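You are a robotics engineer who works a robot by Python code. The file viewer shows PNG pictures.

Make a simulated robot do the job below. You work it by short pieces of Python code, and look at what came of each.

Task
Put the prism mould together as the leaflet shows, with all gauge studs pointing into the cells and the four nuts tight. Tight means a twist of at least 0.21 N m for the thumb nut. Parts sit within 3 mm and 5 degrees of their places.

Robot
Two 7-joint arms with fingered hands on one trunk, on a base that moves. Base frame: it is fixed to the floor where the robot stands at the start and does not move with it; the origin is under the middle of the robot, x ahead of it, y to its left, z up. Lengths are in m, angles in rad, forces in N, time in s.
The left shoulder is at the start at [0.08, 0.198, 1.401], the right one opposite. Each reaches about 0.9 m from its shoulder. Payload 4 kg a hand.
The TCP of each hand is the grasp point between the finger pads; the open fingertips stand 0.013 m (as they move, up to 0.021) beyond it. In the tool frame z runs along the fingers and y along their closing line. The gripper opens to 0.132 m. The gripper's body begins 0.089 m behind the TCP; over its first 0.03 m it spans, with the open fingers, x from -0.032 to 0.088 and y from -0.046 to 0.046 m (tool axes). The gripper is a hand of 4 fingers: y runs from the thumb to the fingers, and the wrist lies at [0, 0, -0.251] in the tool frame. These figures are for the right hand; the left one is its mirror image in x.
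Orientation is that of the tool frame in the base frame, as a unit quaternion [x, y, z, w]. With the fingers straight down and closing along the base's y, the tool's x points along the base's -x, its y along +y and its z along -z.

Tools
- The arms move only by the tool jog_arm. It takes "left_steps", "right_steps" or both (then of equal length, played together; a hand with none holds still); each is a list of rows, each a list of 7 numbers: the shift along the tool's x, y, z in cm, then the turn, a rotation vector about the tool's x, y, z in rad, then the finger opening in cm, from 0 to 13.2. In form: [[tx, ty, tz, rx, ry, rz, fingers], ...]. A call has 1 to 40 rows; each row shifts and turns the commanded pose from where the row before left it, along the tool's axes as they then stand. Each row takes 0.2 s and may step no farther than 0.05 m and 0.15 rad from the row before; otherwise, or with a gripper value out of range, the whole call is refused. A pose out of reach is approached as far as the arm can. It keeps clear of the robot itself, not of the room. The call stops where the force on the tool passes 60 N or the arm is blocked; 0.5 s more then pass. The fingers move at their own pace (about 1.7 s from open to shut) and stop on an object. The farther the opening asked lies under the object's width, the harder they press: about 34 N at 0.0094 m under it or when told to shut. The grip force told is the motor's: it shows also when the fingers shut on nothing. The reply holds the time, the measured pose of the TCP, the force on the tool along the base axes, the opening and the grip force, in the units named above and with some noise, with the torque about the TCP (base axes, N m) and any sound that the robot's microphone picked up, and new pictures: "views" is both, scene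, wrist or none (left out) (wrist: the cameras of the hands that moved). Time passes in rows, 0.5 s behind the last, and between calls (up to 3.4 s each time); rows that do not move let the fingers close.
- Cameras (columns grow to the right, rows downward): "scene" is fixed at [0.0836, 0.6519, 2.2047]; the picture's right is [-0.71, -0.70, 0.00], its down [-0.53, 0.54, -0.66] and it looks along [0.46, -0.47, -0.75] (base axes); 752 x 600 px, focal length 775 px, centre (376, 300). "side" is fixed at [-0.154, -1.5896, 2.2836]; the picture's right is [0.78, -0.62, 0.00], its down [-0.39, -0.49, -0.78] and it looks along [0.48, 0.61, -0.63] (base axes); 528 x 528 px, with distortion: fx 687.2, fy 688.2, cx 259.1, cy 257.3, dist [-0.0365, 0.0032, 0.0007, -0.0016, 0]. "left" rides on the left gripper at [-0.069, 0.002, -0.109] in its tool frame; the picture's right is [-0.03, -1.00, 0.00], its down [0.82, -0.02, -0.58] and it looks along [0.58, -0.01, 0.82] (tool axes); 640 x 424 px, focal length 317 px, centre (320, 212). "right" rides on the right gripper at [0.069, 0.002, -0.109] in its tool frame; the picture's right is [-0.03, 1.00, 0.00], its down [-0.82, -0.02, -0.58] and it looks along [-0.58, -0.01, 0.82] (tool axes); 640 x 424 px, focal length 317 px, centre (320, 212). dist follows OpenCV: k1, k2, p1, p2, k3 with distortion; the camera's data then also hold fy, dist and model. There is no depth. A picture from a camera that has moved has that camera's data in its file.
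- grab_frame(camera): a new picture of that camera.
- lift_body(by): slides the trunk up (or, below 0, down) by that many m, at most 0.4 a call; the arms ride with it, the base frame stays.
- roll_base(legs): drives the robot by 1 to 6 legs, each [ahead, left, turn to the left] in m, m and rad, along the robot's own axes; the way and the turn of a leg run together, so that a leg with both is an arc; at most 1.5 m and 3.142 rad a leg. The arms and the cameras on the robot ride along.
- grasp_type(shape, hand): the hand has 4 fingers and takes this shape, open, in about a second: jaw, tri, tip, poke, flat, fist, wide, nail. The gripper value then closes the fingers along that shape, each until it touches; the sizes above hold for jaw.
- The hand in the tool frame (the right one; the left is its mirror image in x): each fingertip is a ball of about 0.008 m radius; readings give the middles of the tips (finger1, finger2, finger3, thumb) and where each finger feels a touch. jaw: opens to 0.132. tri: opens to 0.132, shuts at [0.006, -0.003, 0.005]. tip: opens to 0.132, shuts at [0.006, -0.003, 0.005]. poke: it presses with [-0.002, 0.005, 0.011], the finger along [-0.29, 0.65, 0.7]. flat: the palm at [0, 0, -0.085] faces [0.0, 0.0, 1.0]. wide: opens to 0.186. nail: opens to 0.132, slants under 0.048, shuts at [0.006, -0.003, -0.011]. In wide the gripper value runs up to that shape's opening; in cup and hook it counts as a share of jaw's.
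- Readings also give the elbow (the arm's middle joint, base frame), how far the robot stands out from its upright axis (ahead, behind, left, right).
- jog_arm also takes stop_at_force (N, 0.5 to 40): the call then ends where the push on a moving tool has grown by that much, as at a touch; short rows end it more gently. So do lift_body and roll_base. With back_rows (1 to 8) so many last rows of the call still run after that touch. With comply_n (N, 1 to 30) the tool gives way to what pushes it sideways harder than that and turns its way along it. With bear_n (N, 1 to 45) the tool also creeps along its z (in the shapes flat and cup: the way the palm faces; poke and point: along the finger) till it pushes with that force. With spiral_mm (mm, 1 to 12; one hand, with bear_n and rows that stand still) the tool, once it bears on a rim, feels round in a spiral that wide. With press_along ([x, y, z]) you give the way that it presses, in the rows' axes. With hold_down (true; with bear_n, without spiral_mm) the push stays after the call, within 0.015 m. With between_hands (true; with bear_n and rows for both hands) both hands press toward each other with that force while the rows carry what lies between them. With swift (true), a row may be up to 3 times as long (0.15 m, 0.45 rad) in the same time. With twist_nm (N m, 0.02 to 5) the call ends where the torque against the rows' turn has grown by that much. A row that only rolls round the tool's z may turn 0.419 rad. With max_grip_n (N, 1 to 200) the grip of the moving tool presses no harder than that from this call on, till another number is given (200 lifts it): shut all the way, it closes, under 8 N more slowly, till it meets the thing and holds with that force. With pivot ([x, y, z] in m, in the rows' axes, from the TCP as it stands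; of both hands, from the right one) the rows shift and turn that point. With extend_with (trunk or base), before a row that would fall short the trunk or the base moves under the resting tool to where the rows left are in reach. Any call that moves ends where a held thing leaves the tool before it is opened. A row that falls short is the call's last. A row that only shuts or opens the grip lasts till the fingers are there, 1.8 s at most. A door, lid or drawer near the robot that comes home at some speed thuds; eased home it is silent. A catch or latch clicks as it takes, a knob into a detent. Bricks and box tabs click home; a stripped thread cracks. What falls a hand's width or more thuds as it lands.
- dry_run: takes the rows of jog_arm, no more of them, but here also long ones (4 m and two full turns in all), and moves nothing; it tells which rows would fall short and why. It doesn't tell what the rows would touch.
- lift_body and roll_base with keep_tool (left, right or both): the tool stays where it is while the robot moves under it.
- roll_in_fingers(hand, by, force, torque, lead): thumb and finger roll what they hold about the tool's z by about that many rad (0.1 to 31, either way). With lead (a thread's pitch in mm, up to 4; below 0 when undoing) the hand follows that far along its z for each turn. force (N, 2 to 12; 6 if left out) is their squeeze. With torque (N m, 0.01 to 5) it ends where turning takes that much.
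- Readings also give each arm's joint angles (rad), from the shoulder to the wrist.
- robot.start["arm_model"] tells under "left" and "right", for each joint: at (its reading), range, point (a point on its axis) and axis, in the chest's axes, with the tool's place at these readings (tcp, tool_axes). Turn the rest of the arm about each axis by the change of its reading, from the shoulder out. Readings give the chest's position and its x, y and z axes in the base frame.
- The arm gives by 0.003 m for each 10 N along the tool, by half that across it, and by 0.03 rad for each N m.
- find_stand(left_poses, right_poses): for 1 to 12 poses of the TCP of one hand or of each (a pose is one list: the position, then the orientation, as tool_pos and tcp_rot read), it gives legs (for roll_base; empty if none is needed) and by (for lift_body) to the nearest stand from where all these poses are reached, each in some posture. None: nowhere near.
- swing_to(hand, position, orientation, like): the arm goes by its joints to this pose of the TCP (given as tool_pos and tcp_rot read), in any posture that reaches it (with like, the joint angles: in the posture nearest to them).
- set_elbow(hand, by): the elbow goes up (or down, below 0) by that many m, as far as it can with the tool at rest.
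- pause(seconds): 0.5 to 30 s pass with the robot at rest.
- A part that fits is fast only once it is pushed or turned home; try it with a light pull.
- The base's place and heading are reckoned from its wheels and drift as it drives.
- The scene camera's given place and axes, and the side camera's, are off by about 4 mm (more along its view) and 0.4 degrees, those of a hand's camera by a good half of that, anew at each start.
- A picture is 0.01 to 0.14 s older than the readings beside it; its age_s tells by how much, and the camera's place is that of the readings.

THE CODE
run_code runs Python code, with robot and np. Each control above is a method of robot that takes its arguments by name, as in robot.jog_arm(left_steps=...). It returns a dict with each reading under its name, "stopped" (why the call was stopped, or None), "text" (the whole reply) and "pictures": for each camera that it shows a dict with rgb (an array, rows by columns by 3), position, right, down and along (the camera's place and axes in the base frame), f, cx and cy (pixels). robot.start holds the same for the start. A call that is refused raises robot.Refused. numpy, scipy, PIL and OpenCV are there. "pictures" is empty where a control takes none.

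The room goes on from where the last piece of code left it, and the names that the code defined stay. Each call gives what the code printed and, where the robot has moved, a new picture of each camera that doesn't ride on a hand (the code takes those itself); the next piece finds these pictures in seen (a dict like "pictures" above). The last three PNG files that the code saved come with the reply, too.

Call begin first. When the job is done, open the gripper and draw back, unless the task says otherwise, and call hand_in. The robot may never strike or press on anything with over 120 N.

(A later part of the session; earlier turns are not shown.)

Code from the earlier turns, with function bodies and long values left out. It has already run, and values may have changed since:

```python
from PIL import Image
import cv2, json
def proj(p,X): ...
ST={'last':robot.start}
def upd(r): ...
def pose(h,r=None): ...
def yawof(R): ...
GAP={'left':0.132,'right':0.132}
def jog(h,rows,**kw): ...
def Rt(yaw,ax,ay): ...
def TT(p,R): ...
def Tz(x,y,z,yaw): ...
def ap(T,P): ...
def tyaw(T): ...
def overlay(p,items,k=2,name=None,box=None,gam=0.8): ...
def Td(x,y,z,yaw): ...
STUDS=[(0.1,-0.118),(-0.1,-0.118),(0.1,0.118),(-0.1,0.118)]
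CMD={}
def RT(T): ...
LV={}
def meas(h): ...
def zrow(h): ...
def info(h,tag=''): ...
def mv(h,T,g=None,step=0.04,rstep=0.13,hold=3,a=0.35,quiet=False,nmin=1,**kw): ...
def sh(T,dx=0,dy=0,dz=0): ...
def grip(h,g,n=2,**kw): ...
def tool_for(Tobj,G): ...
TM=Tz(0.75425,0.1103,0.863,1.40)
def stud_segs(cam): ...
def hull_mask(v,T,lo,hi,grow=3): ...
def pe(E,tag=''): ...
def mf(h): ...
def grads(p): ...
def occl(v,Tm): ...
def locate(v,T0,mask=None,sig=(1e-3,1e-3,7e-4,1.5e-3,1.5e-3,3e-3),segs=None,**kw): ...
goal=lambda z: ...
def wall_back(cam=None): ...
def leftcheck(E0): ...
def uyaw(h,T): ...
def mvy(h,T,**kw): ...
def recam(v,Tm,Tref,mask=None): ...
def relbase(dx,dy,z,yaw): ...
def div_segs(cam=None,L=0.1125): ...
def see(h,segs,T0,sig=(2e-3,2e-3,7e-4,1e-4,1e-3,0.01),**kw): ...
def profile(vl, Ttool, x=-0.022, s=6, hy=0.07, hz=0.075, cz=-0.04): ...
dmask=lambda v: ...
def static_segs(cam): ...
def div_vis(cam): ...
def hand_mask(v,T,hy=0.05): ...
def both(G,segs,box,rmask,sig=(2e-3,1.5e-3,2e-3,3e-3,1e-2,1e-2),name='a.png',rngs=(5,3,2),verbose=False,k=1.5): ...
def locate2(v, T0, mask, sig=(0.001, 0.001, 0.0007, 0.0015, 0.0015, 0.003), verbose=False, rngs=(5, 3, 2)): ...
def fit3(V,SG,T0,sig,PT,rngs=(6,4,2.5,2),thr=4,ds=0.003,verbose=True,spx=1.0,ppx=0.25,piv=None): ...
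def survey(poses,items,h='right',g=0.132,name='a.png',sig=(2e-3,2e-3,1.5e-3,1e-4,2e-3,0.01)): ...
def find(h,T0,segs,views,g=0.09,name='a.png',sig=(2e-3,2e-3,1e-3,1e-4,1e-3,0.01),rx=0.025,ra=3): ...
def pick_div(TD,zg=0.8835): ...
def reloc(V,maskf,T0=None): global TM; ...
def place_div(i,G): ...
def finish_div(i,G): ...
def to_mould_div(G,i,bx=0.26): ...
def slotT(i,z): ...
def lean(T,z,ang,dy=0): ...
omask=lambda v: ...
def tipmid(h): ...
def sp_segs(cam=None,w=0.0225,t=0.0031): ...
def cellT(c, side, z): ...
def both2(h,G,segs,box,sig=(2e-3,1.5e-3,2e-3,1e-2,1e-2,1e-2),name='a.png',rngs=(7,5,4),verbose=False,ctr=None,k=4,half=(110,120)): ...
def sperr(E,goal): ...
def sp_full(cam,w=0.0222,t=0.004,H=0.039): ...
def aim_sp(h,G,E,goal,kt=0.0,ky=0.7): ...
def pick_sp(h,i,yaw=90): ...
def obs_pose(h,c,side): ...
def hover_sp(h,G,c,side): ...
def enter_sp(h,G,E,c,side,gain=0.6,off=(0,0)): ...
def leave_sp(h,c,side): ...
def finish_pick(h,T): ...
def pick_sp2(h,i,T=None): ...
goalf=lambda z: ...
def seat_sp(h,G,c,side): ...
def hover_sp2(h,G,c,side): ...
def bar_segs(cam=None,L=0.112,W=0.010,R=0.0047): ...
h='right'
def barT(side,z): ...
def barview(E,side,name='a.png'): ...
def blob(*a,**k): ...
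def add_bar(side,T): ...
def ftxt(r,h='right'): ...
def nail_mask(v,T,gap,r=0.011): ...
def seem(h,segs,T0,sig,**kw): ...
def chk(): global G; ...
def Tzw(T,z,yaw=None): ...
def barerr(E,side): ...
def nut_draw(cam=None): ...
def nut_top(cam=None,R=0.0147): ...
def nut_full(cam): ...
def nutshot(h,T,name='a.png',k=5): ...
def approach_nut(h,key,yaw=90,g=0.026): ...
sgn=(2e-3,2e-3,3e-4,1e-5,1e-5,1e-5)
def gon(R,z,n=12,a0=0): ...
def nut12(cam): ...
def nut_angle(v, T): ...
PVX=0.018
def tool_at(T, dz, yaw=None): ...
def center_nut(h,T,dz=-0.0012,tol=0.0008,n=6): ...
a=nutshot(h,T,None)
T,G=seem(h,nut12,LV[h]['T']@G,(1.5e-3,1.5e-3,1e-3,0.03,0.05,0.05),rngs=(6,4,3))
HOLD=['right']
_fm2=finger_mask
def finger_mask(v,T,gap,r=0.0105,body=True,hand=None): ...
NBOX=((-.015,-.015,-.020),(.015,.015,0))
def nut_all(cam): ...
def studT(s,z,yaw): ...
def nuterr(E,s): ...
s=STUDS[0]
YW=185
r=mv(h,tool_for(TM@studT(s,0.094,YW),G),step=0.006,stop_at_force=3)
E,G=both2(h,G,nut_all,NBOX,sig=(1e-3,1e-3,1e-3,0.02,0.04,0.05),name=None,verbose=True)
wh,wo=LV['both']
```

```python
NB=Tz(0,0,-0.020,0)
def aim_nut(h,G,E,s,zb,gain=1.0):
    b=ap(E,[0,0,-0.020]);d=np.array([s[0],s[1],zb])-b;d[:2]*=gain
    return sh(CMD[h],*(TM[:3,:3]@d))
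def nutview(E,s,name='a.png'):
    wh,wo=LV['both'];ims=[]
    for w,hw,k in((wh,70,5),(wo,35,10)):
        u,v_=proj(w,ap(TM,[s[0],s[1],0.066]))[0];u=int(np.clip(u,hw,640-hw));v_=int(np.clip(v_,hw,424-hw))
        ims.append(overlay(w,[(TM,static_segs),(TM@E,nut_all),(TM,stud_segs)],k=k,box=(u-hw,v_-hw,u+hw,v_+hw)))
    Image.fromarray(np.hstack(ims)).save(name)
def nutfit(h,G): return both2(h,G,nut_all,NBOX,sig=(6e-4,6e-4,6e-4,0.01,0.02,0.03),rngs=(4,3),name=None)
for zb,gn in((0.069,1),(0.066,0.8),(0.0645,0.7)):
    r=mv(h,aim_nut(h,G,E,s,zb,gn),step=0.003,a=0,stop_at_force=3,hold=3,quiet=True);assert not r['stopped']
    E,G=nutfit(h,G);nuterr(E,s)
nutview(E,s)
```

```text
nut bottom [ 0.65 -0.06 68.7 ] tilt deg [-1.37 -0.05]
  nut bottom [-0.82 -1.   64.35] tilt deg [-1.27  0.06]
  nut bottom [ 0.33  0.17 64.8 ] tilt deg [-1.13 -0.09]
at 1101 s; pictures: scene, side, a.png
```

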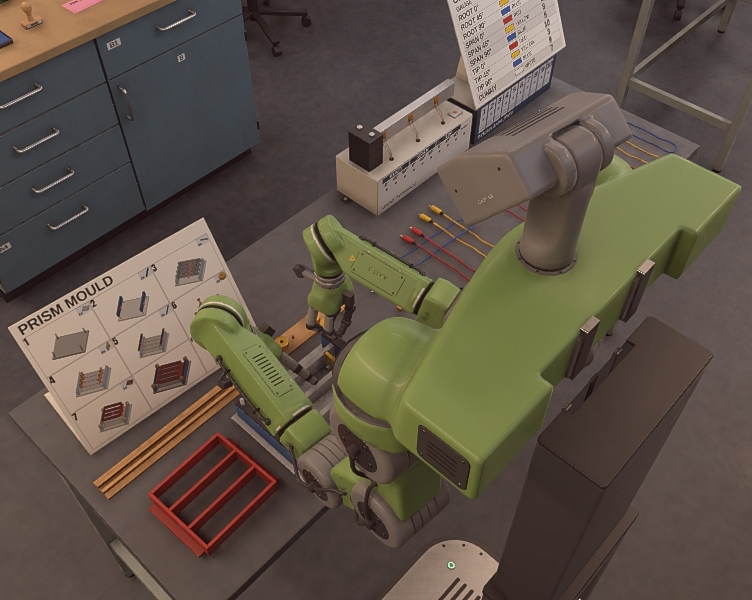

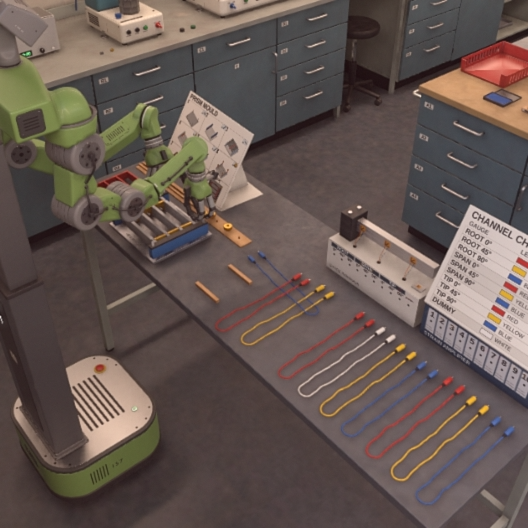

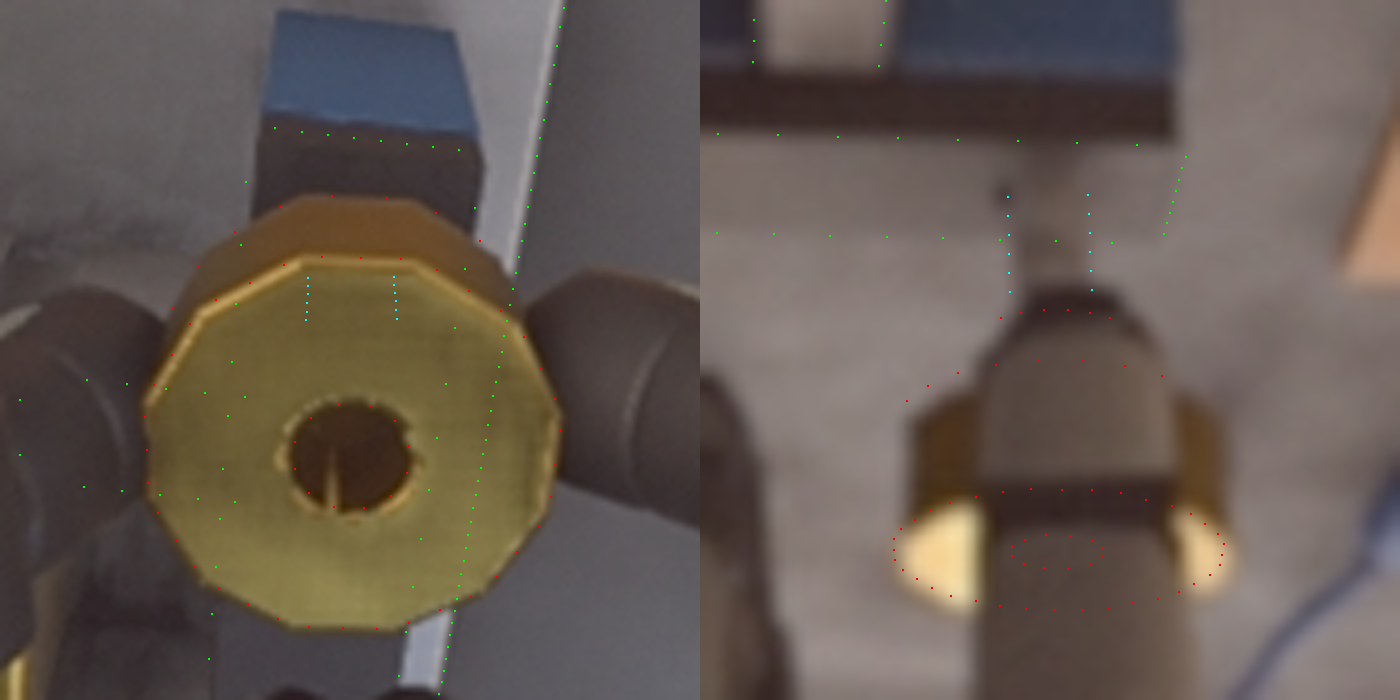

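```python
d=TM[:3,:3]@[-0.0006,-0.0001,-0.0005]
mv(h,sh(CMD[h],*d),step=0.001,a=0,hold=1,quiet=True)
r=mv(h,sh(CMD[h],dz=-0.012),step=0.001,a=0,stop_at_force=3);print(mf(h));ftxt(r)
E,G=nutfit(h,G);nuterr(E,s);pe(G,'G')
r=jog(h,[zrow(h)]*6,bear_n=3);CMD[h]=meas(h);info(h);print(mf(h))
E,G=nutfit(h,G);nuterr(E,s);pe(G,'G')
nutview(E,s)
```

```text
right p [838.4  15.9 935.1] yaw -168.02 tilt [-4.  2.] F [0.8, -0.3, -0.2] T [-0.05, 0.03, 0.02] gap 15.5 gf 20 
[-0.57 -1.07 -0.72]
['right_finger_gap: 0.0155', 'right_finger_force: 20.0', 'right_fingertips: [[0.0176, 0.0186, 0.0046], [-0.0186, 0.0034, 0.0049], [-0.0183, -0.0063, 0.0049], [0.0185, -0.0189, 0.0047]]', 'right_touch: [[0.0174, 0.0138, 0.0047], -, -, [0.0192, -0.0132, 0.0036]]']
  nut bottom [-0.13  0.37 54.18] tilt deg [-0.31  0.11]
G [17.11 -0.24 -2.39] [   5.86 -179.43    0.39]
 right p [838.1  15.5 931.7] yaw -168.11 tilt [-1.  3.] F [0.5, -1.0, 2.1] T [-0.04, -0.07, 0.02] gap 15.4 gf 20 
[ 0.18 -1.33  1.32]
  nut bottom [-0.53 -0.08 52.04] tilt deg [-0.15  0.12]
G [17.16 -0.21 -2.72] [   5.61 -179.8     0.43]
at 1107 s; pictures: scene, side, a.png
```

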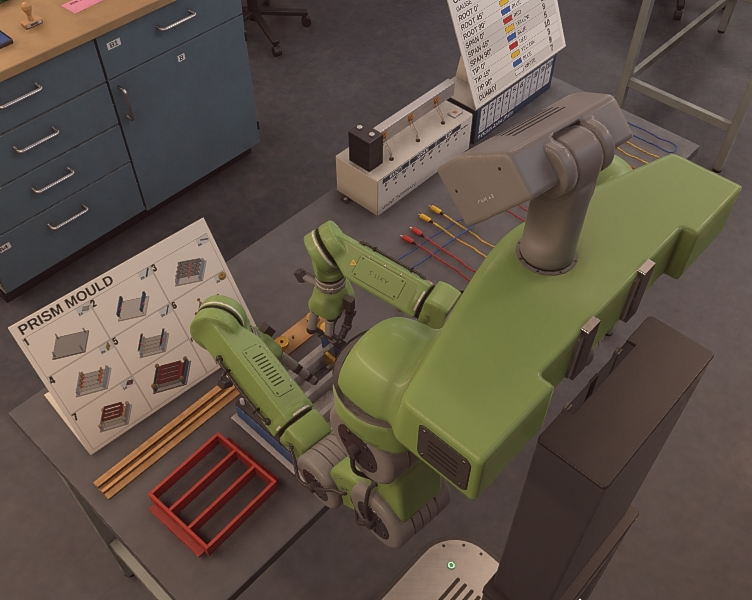

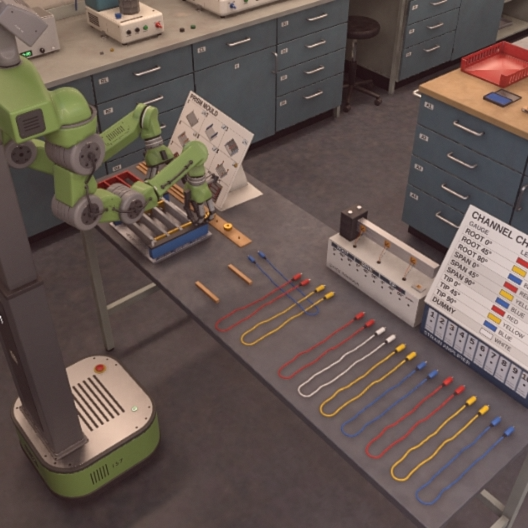

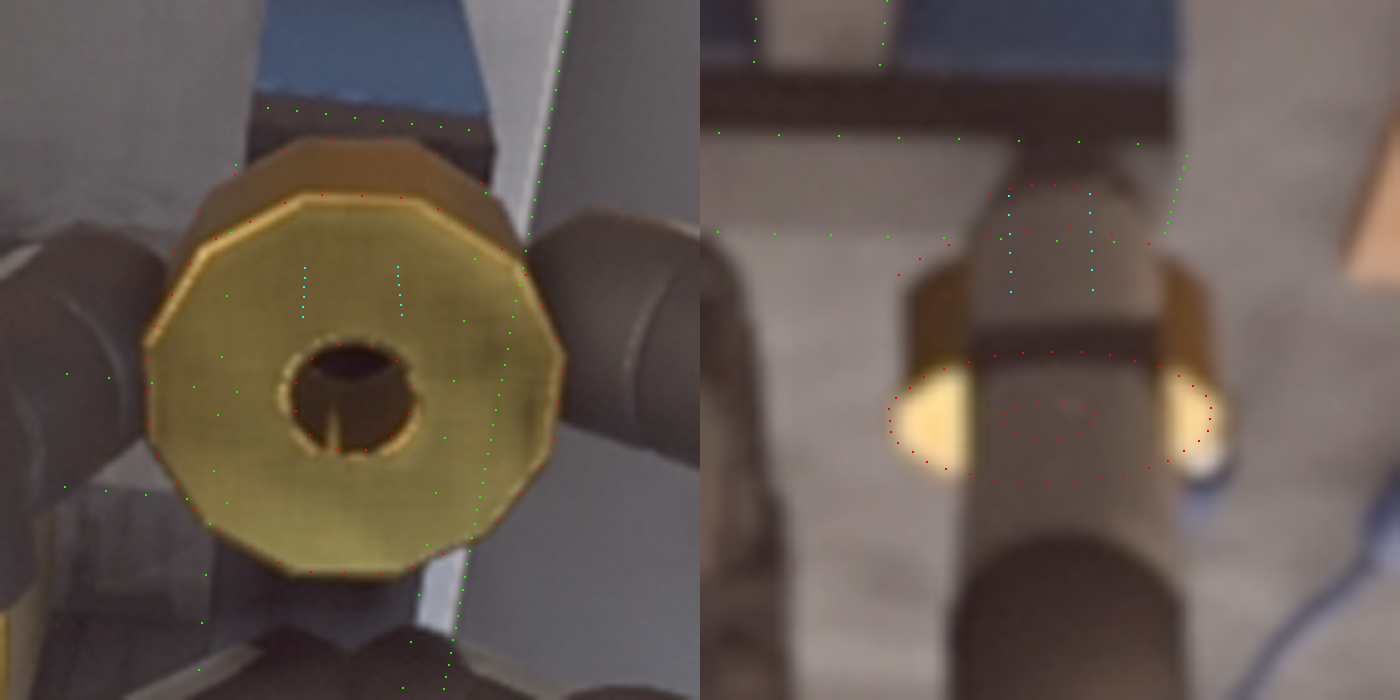

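```python
def axtorque(h,pv):
    r=ST['last'];M=pose(h) if False else meas(h);F=np.array(mf(h));Tq=np.array(r[h+'_wrist_torque']);d=M[:3,3]-ap(M,pv)
    return (Tq+np.cross(d,np.array(r[h+'_ft_force'])))[2],Tq[2],F
def turn(h,deg,pv,step=0.14,twist=0.15,bear=3,hold=2,lead=0.0,**kw):
    n=int(np.ceil(abs(np.radians(deg))/step));a=np.radians(deg)/n;y0=uyaw(h,meas(h))
    rows=[[0,0,lead*100*a/(2*np.pi),0,0,float(a),GAP[h]*100]]*n+[zrow(h)]*hold
    if bear: kw['bear_n']=bear
    if twist: kw['twist_nm']=twist
    r=upd(robot.jog_arm(**{h+'_steps':rows},pivot=[float(x) for x in pv],**kw));M=meas(h);CMD[h]=M
    t,t0,F=axtorque(h,pv);p=ap(np.linalg.inv(TM)@M,pv)
    print('turn: yaw %.1f (%.1f) axis'%(uyaw(h,M),uyaw(h,M)-y0),(p*1000).round(1),'F',F.round(1),'Tz %.2f axis %.2f'%(t0,t),'|',r['stopped'],[l for l in r['text'].split('\n') if 'sound' in l.lower() or 'heard' in l.lower() or 'reach' in l or 'allow' in l])
    return r
pv=np.array([G[0,3],G[1,3],0])
r=turn(h,60,pv,hold=3);ftxt(r);print(r['text'][-700:])
E,G=both2(h,G,nut_all,NBOX,sig=(6e-4,6e-4,6e-4,0.01,0.02,0.1),rngs=(4,3),name=None);nuterr(E,s);pe(G,'G')
nutview(E,s)
```

```text
turn: yaw 132.0 (-59.9) axis [  99.6 -117.6   69. ] F [-1.1 -2.7  2.3] Tz -0.01 axis 0.02 | None ["right joints allow a turn about the tool's z of: [4.363, -1.92]"]
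['right_finger_gap: 0.0154', 'right_finger_force: 19.8', 'right_fingertips: [[0.0176, 0.0186, 0.0046], [-0.0186, 0.0034, 0.0049], [-0.0183, -0.0063, 0.0049], [0.0185, -0.0189, 0.0047]]', 'right_touch: [[0.0186, 0.0137, 0.0047], -, -, [0.0188, -0.0142, 0.0042]]']
finger_gap: 0.0154
right_finger_force: 19.8
right_shape: jaw
right_fingertips: [[0.0176, 0.0186, 0.0046], [-0.0186, 0.0034, 0.0049], [-0.0183, -0.0063, 0.0049], [0.0185, -0.0189, 0.0047]]
right_touch: [[0.0186, 0.0137, 0.0047], -, -, [0.0188, -0.0142, 0.0042]]
right_joint angles: [-0.258, -0.063, 0.909, 0.946, 2.332, 2.253, -1.223]
right_elbow: [0.5522, -0.0624, 1.1543]
right joints allow a turn about the tool's z of: [4.363, -1.92]
trunk travel left (down, up): [-0.811, 0.029]
robot x, y, heading: [0.3276, 0.0879, 0.061]
stands out: [0.578, 0.275, 0.275, 0.281]
chest position: [0.3308, 0.0843, 1.4047]
chest axes: [[0.9981, 0.0622, -0.0018], [-0.0622, 0.9981, 0.0002], [0.0018, -0.0001, 1.0]]
  nut bottom [-0.11  0.02 52.16] tilt deg [0.22 0.54]
G [17.25 -0.11 -2.64] [   5.71 -179.6     0.33]
at 1109 s; pictures: scene, side, a.png
```

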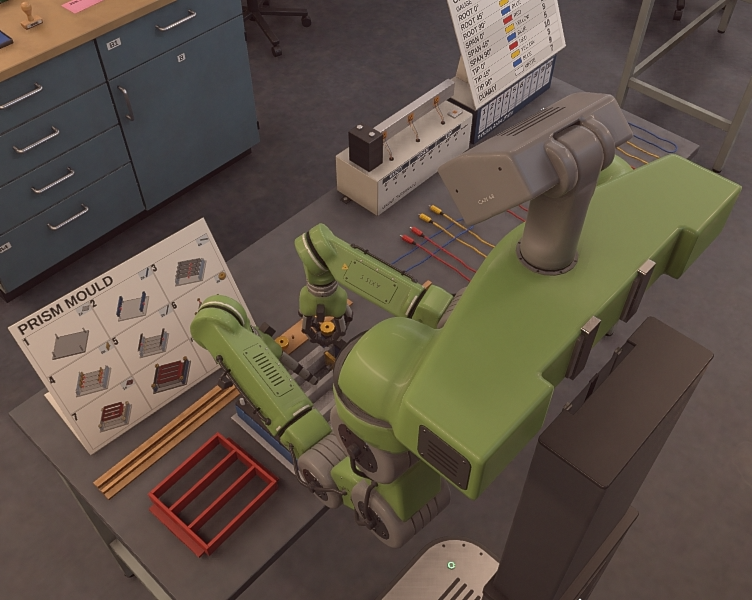

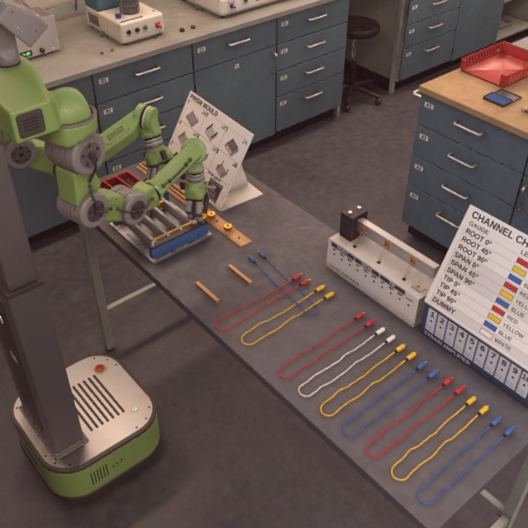

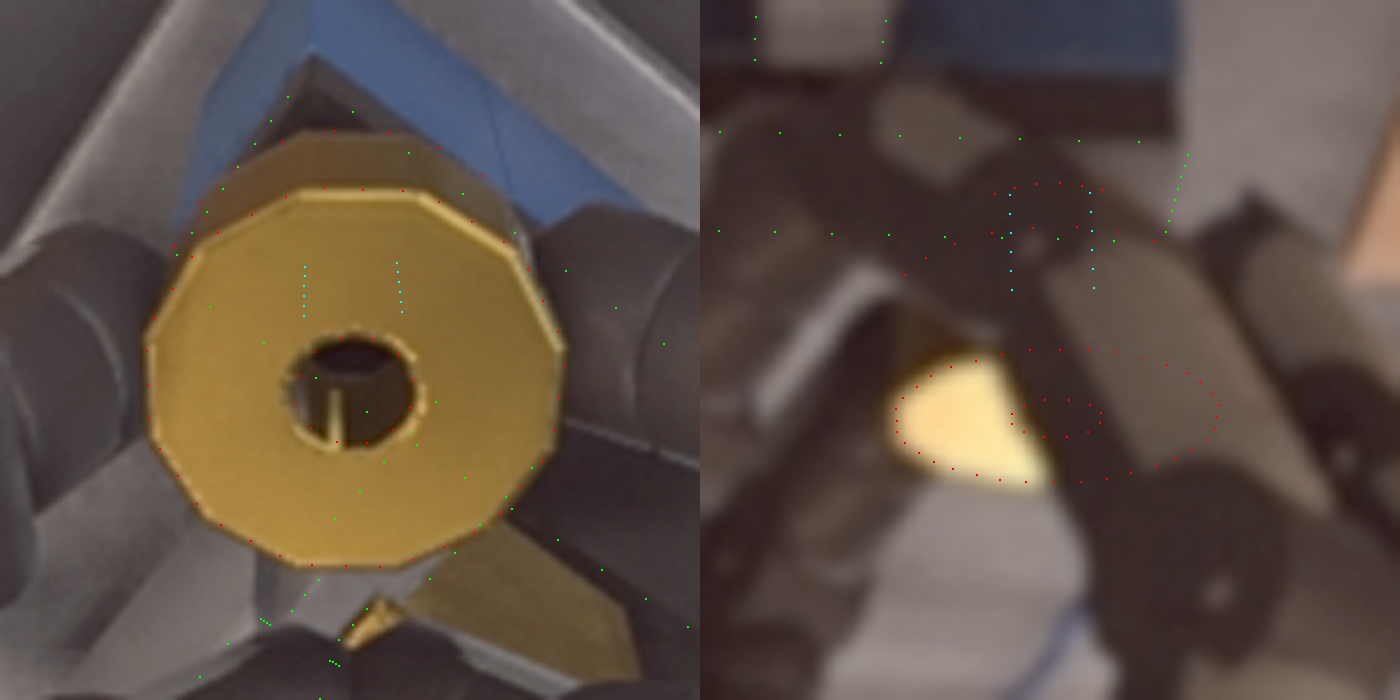

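```python
for k in range(3):
    r=turn(h,80,pv,hold=3)
    if r['stopped']: break
ftxt(r)
E,G=both2(h,G,nut_all,NBOX,sig=(6e-4,6e-4,8e-4,0.01,0.02,0.1),rngs=(4,3),name=None);nuterr(E,s);pe(G,'G')
nutview(E,s)
```

```text
turn: yaw 51.8 (-80.2) axis [  99.  -117.7   68.5] F [-0.7 -2.7  2. ] Tz 0.06 axis 0.04 | None ["right joints allow a turn about the tool's z of: [2.967, -3.316]"]
turn: yaw -27.9 (-79.7) axis [  99.6 -116.8   67.3] F [-0.8 -0.4  2. ] Tz 0.00 axis -0.00 | None ["right joints allow a turn about the tool's z of: [1.571, -4.712]"]
turn: yaw -108.0 (-80.1) axis [  99.7 -117.9   67.3] F [ 1.3 -0.9  2.6] Tz -0.01 axis 0.03 | None ["right joints allow a turn about the tool's z of: [0.349, -5.934]"]
['right_finger_gap: 0.0155', 'right_finger_force: 19.6', 'right_fingertips: [[0.0184, 0.0182, 0.0045], [-0.0186, 0.0034, 0.0049], [-0.0183, -0.0063, 0.0049], [0.0182, -0.0202, 0.0042]]', 'right_touch: [[0.0188, 0.0132, 0.0039], -, -, [0.0178, -0.015, 0.0036]]']
  nut bottom [-0.3  -0.32 51.49] tilt deg [0.02 0.26]
G [17.15 -0.87 -3.17] [ -5.63 179.57  -0.22]
at 1118 s; pictures: scene, side, a.png
```

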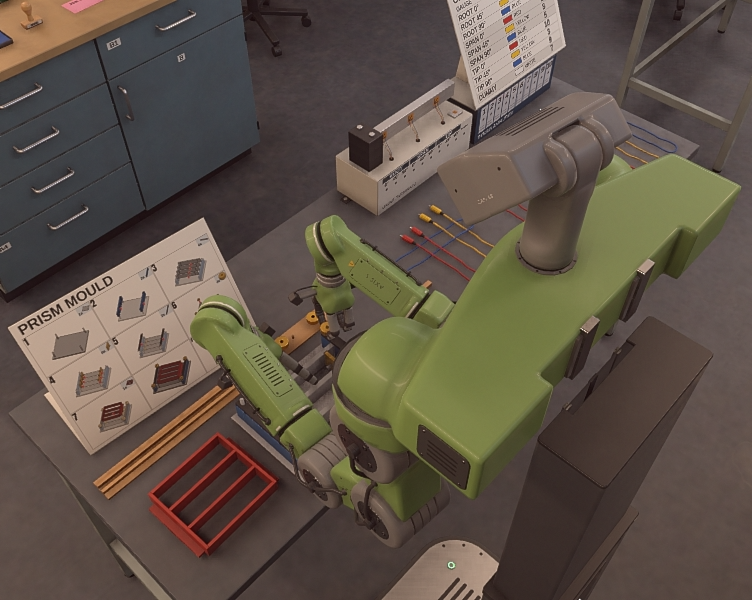

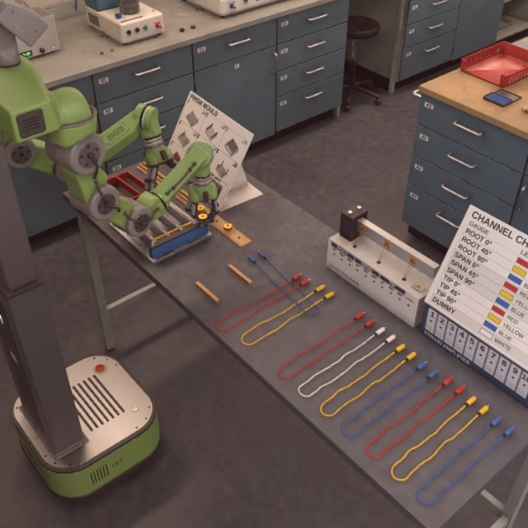

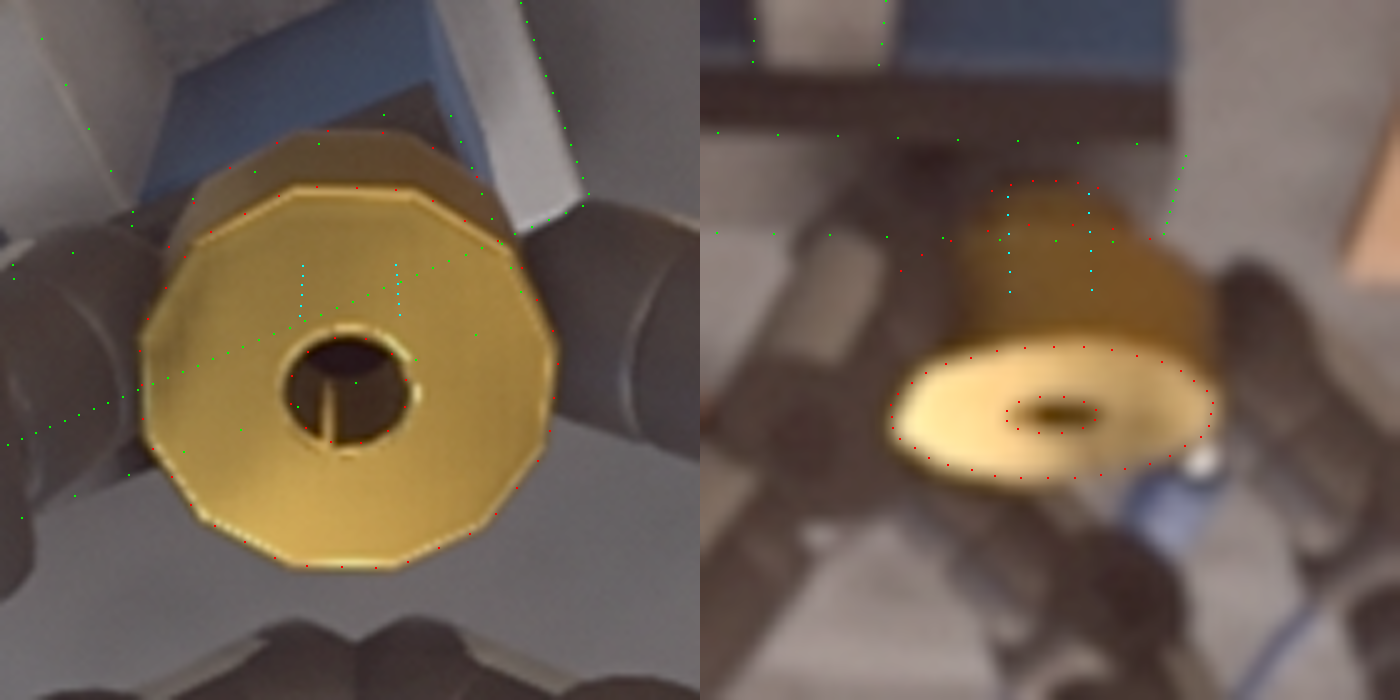

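```python
def nut_in_hand(h,G,sig=(1.2e-3,1.2e-3,1e-3,3e-3,3e-3,0.1)):
    T,G=seem(h,nut12,LV[h]['T']@G,sig,rngs=(6,4,3));return T,G
def regrip(h,G,back=300,grip_n=20,dz=-0.001):
    meas(h);T,G=nut_in_hand(h,G);T=Tz(*T[:3,3],tyaw(T));pv=np.array([G[0,3],G[1,3],0])
    grip(h,0.044,n=3)
    mv(h,sh(CMD[h],dz=0.0025),step=0.002,a=0,hold=0,quiet=True)
    r=turn(h,-back,pv,step=0.147,twist=None,bear=None,hold=2);assert not r['stopped'] and 'out of reach' not in r['text']
    T=T@Tz(0,0,0,back);sg=(2e-3,2e-3,8e-4,1e-5,1e-5,0.05)
    T,E=seem(h,nut12,T,sg,rngs=(7,5,3))
    a=nut_angle(LV[h],T);T=T@Tz(0,0,0,a);dy=(tyaw(T)-yawof(RT(LV[h]['T']))+15)%30-15
    if abs(dy)>3: turn(h,-dy,[PVX,0,0],twist=None,bear=None);T,E=seem(h,nut12,T,sg,rngs=(7,5,3))
    T,E=center_nut(h,T,dz=dz)
    grip(h,0.034,n=1);r=grip(h,0.0,n=6,max_grip_n=grip_n);ftxt(r,h)
    T,G=seem(h,nut12,T,(1e-3,1e-3,7e-4,3e-3,3e-3,0.05),rngs=(6,4,3));print('  nut top z_M %.1f'%((T[2,3]-TM[2,3])*1000),'F',mf(h))
    return G
def stroke(h,G,total=300,part=75,twist=0.15,bear=3):
    pv=np.array([G[0,3],G[1,3],0]);done=0
    while done<total-1:
        d=min(part,total-done);r=turn(h,d,pv,hold=3,twist=twist,bear=bear);done+=d
        if r['stopped'] or 'out of reach' in r['text']: return True
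    return False
G=regrip(h,G)
st=stroke(h,G)
E,G=both2(h,G,nut_all,NBOX,sig=(6e-4,6e-4,8e-4,0.01,0.02,0.1),rngs=(4,3),name=None);nuterr(E,s);pe(G,'G')
nutview(E,s)
```

```text
in tool [17.23 -0.84 -3.34] yaw -3.64
grip right p [850.3   3.3 930.6] yaw -107.96 tilt [-3.  1.] F [-0.1, -0.1, -0.9] T [0.0, -0.03, -0.02] gap 44.0 gf 0 
turn: yaw 192.1 (300.1) axis [  99.1 -116.5   68.6] F [ 0.1 -0.2 -0.3] Tz 0.03 axis 0.02 | None ["right joints allow a turn about the tool's z of: [5.411, -0.873]"]
  in tool [17.93  0.78 -1.8 ] yaw -3.06
  flats at 0.3 deg, amp 0.21 mm, R 14.61, n 144
  in tool [17.6   0.36 -0.09] yaw -2.50
grip right p [837.9  15.8 934.2] yaw -168.05 tilt [-6.  2.] F [0.5, -0.4, 0.6] T [0.0, 0.0, 0.01] gap 30.7 gf 0 
grip right p [838.1  16.6 933.4] yaw -168.07 tilt [-6.  1.] F [2.1, 0.0, 0.4] T [-0.01, 0.0, 0.05] gap 16.6 gf 20 
['right_finger_gap: 0.0166', 'right_finger_force: 20.2', 'right_fingertips: [[0.0187, 0.0194, 0.0046], [-0.0178, 0.0051, 0.0044], [-0.0181, -0.0039, 0.0049], [0.0174, -0.0204, 0.0036]]', 'right_touch: [[0.0172, 0.0144, 0.0038], -, -, [0.0175, -0.0153, 0.0045]]']
  in tool [17.14  0.08 -0.81] yaw -2.92
  nut top z_M 70.5 F [ 0.86 -0.28  0.09]
turn: yaw 116.9 (-75.0) axis [  99.8 -118.8   68.4] F [ 1.5 -2.7  2.6] Tz 0.04 axis 0.03 | None ["right joints allow a turn about the tool's z of: [4.189, -2.094]"]
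turn: yaw 41.9 (-75.0) axis [  98.4 -118.1   67.5] F [-1.2 -3.   3. ] Tz 0.00 axis -0.02 | None ["right joints allow a turn about the tool's z of: [2.793, -3.491]"]
turn: yaw -33.3 (-75.2) axis [  98.6 -116.4   67.8] F [-2.   1.3  2.8] Tz 0.03 axis 0.03 | None ["right joints allow a turn about the tool's z of: [1.571, -4.712]"]
turn: yaw -108.2 (-74.9) axis [ 100.5 -116.3   67.1] F [2.3 2.6 3.3] Tz 0.02 axis 0.06 | None ["right joints allow a turn about the tool's z of: [0.175, -5.934]"]
  nut bottom [-0.22 -0.37 50.34] tilt deg [-0.1   0.07]
G [15.7  -0.27 -2.3 ] [ -1.61 179.63  -0.26]
at 1144 s; pictures: scene, side, a.png
```

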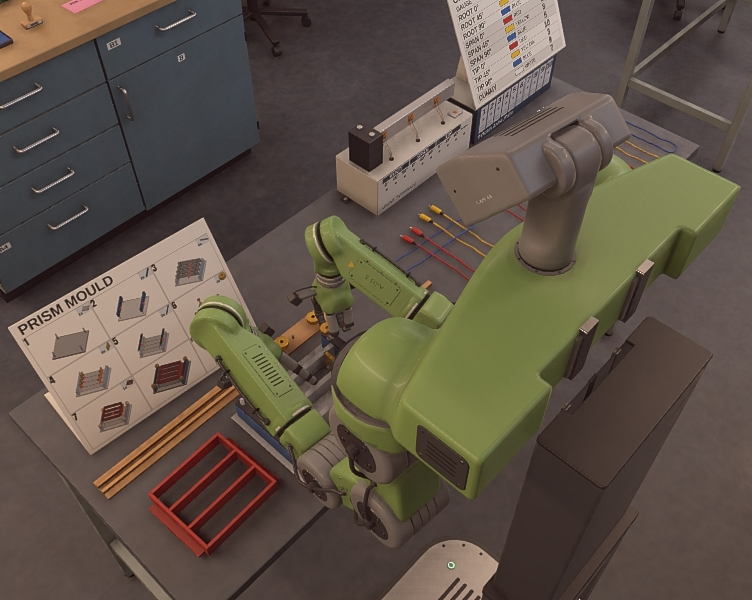

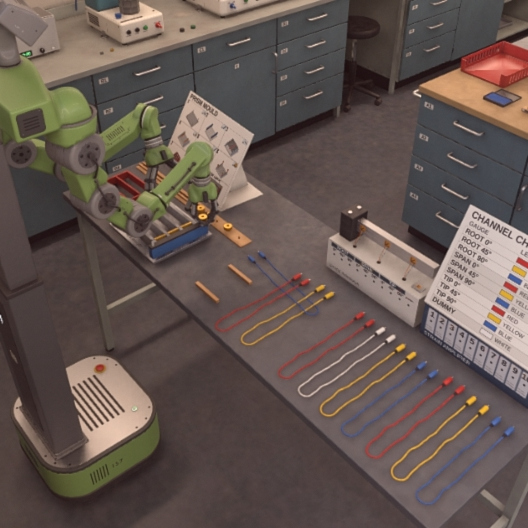

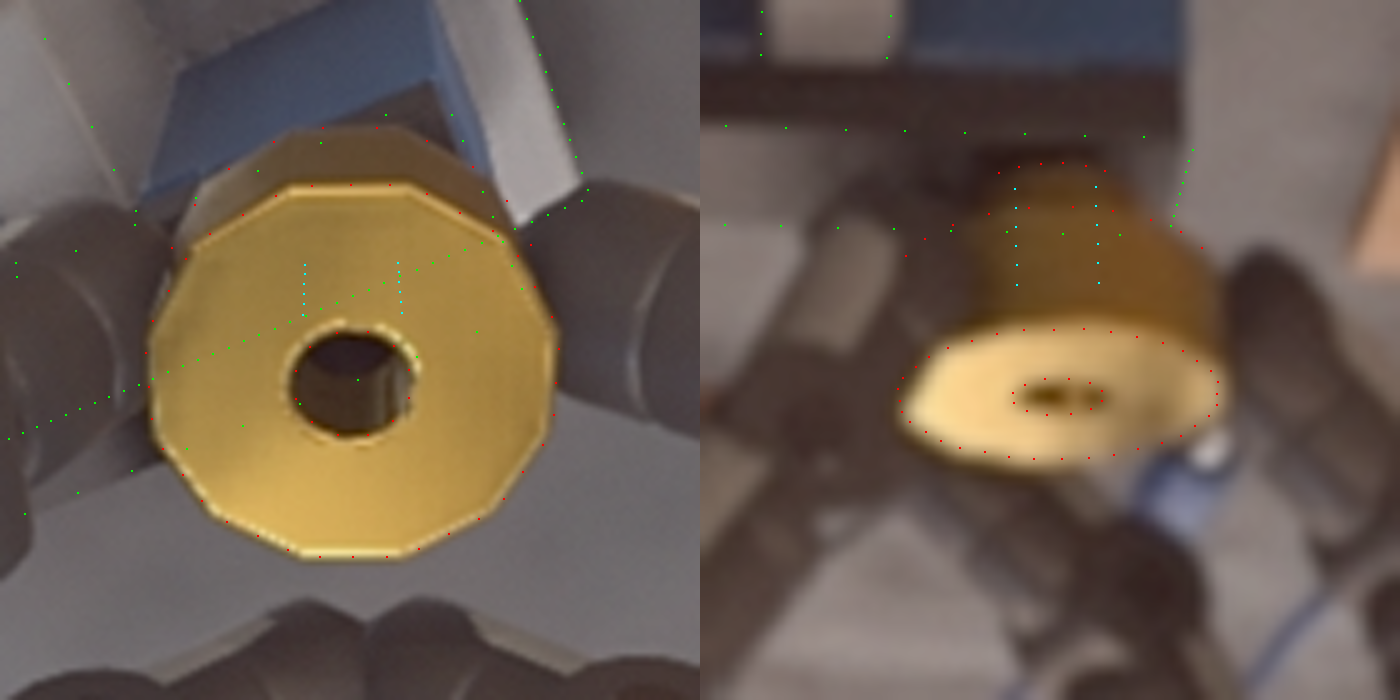

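```python
G=regrip(h,G,grip_n=30)
st=stroke(h,G)
E,G=both2(h,G,nut_all,NBOX,sig=(6e-4,6e-4,8e-4,0.01,0.02,0.1),rngs=(4,3),name=None);nuterr(E,s);pe(G,'G')
nutview(E,s)
```

```text
in tool [15.73 -0.25 -2.4 ] yaw -1.33
grip right p [851.1   4.2 931. ] yaw -108.12 tilt [-1.  3.] F [-1.4, 0.2, -0.2] T [0.01, 0.0, 0.03] gap 43.8 gf 0 
turn: yaw 191.9 (300.0) axis [  98.8 -119.6   67.5] F [ 0.   0.  -0.1] Tz 0.06 axis 0.06 | None ["right joints allow a turn about the tool's z of: [5.411, -0.873]"]
  in tool [16.77 -2.42 -1.62] yaw -0.52
  flats at 0.3 deg, amp 0.19 mm, R 14.63, n 140
  in tool [18.04  0.95 -0.89] yaw -0.13
grip right p [838.2  17.1 932. ] yaw -168.23 tilt [-2.  3.] F [0.4, 0.3, 0.4] T [0.0, -0.01, -0.01] gap 32.7 gf 0 
grip right p [836.8  17.  931.4] yaw -168.19 tilt [-3.  3.] F [-0.5, 1.2, -0.8] T [0.06, 0.04, 0.02] gap 14.4 gf 30 
['right_finger_gap: 0.0144', 'right_finger_force: 29.7', 'right_fingertips: [[0.0175, 0.02, 0.0036], [-0.0183, 0.0042, 0.0047], [-0.0182, -0.0055, 0.0041], [0.018, -0.0169, 0.0056]]', 'right_touch: [[0.0194, 0.0161, 0.004], -, -, [0.0176, -0.0126, 0.0048]]']
  in tool [18.15  1.4  -1.73] yaw 0.57
  nut top z_M 70.0 F [-0.06  0.69  0.22]
turn: yaw 116.8 (-75.0) axis [ 100.2 -117.8   66.3] F [0.4 0.3 2.9] Tz 0.06 axis 0.03 | None ["right joints allow a turn about the tool's z of: [4.014, -2.094]"]
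turn: yaw 41.7 (-75.1) axis [  99.8 -118.5   66.5] F [-0.1 -2.   3.1] Tz 0.06 axis 0.03 | None ["right joints allow a turn about the tool's z of: [2.793, -3.491]"]
turn: yaw -33.4 (-75.1) axis [  99.6 -118.7   65.9] F [-2.9 -0.9  2.8] Tz 0.08 axis 0.04 | None ["right joints allow a turn about the tool's z of: [1.571, -4.712]"]
turn: yaw -108.4 (-75.0) axis [  99.6 -118.4   65. ] F [-2.1  0.6  3. ] Tz 0.03 axis -0.00 | None ["right joints allow a turn about the tool's z of: [0.175, -5.934]"]
  nut bottom [-0.34 -0.42 49.12] tilt deg [0.22 0.02]
G [18.21  1.66 -3.01] [  6.38 179.37  -0.07]
at 1171 s; pictures: scene, side, a.png
```

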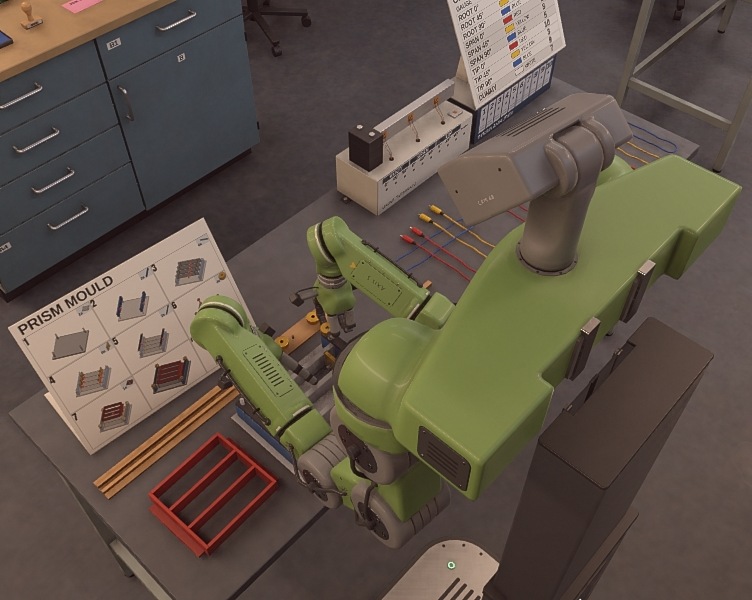

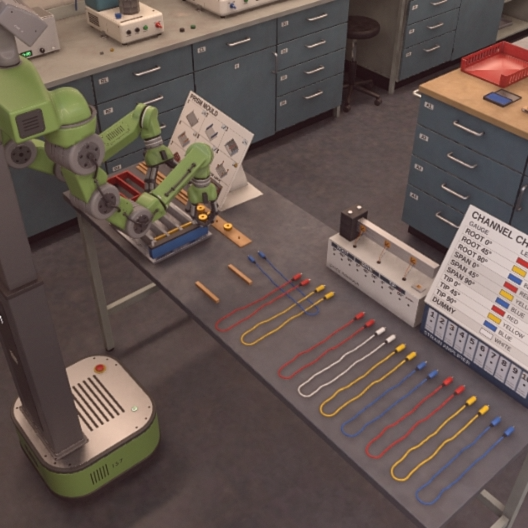

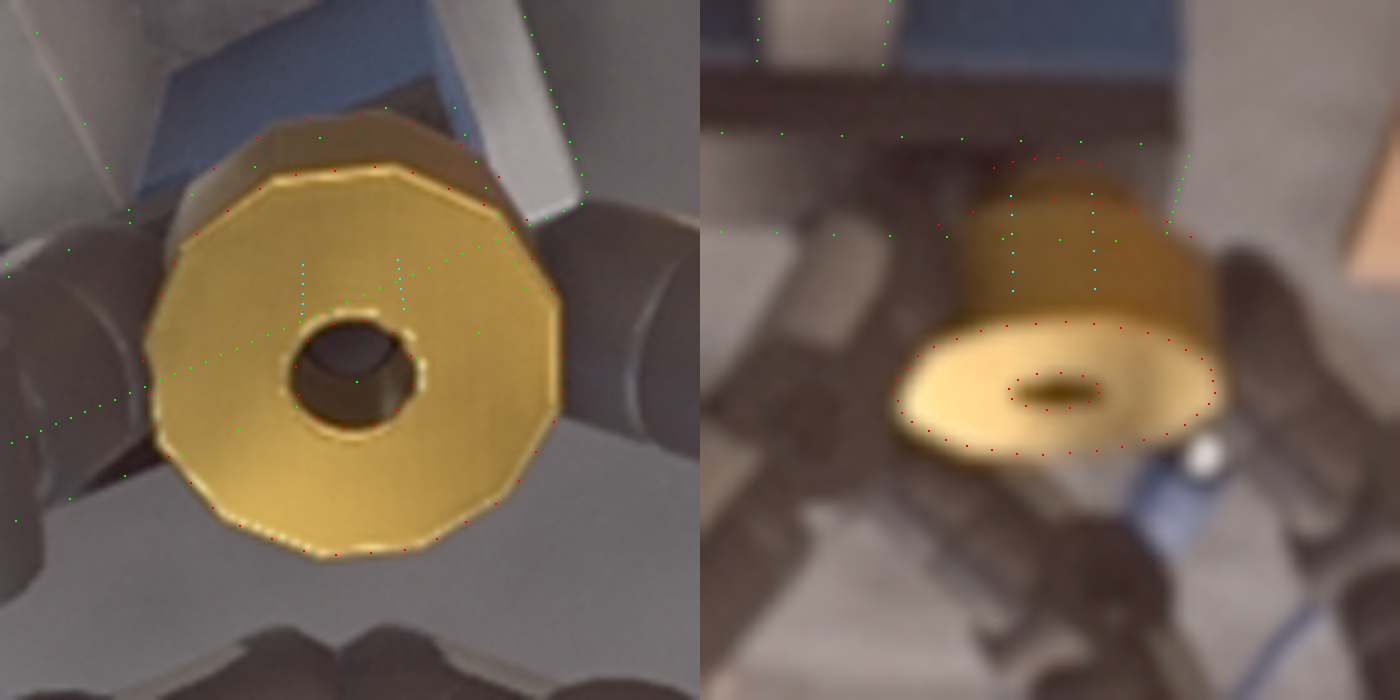

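```python
G=regrip(h,G,grip_n=34,dz=-0.0005)
pv=np.array([G[0,3],G[1,3],0])
for k in range(7):
    r=turn(h,40,pv,step=0.1,hold=3,twist=0.12,bear=2)
    if r['stopped'] or axtorque(h,pv)[0]>0.12: break
ftxt(r)
E,G=both2(h,G,nut_all,NBOX,sig=(6e-4,6e-4,8e-4,0.01,0.02,0.1),rngs=(4,3),name=None);nuterr(E,s);pe(G,'G')
nutview(E,s)
```

```text
in tool [18.34  1.59 -3.25] yaw 4.65
grip right p [847.6   3.  928.8] yaw -108.34 tilt [-5.  5.] F [-0.4, -0.7, 0.1] T [0.02, 0.0, 0.02] gap 43.2 gf 0 
turn: yaw 191.6 (300.0) axis [ 100.4 -118.1   65.8] F [0.1 0.  0.1] Tz 0.00 axis 0.00 | None ["right joints allow a turn about the tool's z of: [5.411, -0.873]"]
  in tool [17.44  0.96 -2.5 ] yaw 4.43
  flats at -0.4 deg, amp 0.20 mm, R 14.62, n 144
turn: yaw 195.8 (4.2) axis [  99.9 -116.4   65. ] F [0.3 0.1 0.4] Tz -0.03 axis -0.04 | None ["right joints allow a turn about the tool's z of: [5.585, -0.698]"]
  in tool [17.11  0.8  -2.48] yaw -0.21
  in tool [18.41  0.83  1.55] yaw -0.16
  in tool [18.43  0.23 -0.58] yaw -0.15
grip right p [837.4  14.8 930.8] yaw -164.21 tilt [-1.  0.] F [-0.6, 0.7, -0.7] T [0.02, 0.0, -0.02] gap 34.4 gf 0 
grip right p [837.3  15.  930.4] yaw -164.13 tilt [-1.  0.] F [0.6, 0.3, -0.5] T [0.0, 0.01, 0.07] gap 14.6 gf 34 
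['right_finger_gap: 0.0146', 'right_finger_force: 33.9', 'right_fingertips: [[0.0183, 0.0201, 0.004], [-0.018, 0.0053, 0.0045], [-0.0185, -0.005, 0.0045], [0.0183, -0.0176, 0.0055]]', 'right_touch: [[0.0184, 0.0152, 0.0041], -, -, [0.0191, -0.013, 0.0049]]']
  in tool [18.75  0.36 -1.38] yaw 0.38
  nut top z_M 68.3 F [-0.19  0.38 -0.08]
turn: yaw 155.6 (-40.3) axis [ 100.2 -117.6   65.2] F [0.3 2.  2.4] Tz 0.08 axis 0.01 | None ["right joints allow a turn about the tool's z of: [4.887, -1.396]"]
turn: yaw 115.9 (-39.7) axis [ 100.1 -117.8   65.3] F [1.6 1.1 2.5] Tz 0.10 axis 0.06 | None ["right joints allow a turn about the tool's z of: [4.014, -2.094]"]
turn: yaw 75.8 (-40.0) axis [ 100.4 -117.6   64.6] F [0.5 0.4 1.4] Tz 0.01 axis -0.01 | None ["right joints allow a turn about the tool's z of: [3.316, -2.793]"]
turn: yaw 35.9 (-40.0) axis [  99.5 -118.8   64.8] F [-0.6 -2.2  1.8] Tz 0.04 axis 0.02 | None ["right joints allow a turn about the tool's z of: [2.618, -3.491]"]
turn: yaw -4.1 (-40.0) axis [  99.7 -118.8   64.5] F [-2.7 -1.6  2.3] Tz 0.08 axis 0.04 | None ["right joints allow a turn about the tool's z of: [1.92, -4.189]"]
turn: yaw -44.0 (-39.9) axis [  98.9 -118.3   64.6] F [-3.3 -0.6  1.9] Tz 0.10 axis 0.04 | None ["right joints allow a turn about the tool's z of: [1.396, -4.887]"]
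turn: yaw -84.2 (-40.2) axis [  98.9 -118.4   64. ] F [-3.7 -0.   2.6] Tz 0.13 axis 0.06 | None ["right joints allow a turn about the tool's z of: [0.698, -5.585]"]
['right_finger_gap: 0.015', 'right_finger_force: 33.8', 'right_fingertips: [[0.018, 0.0193, 0.0038], [-0.0184, 0.0055, 0.0041], [-0.018, -0.0043, 0.003], [0.0181, -0.0169, 0.0035]]', 'right_touch: [[0.0182, 0.0159, 0.0047], -, -, [0.0179, -0.0124, 0.0036]]']
  nut bottom [-0.12  0.75 48.23] tilt deg [ 0.27 -0.42]
G [18.9   0.56 -3.38] [   3.12 -179.84   -0.2 ]
at 1203 s; pictures: scene, side, a.png
```

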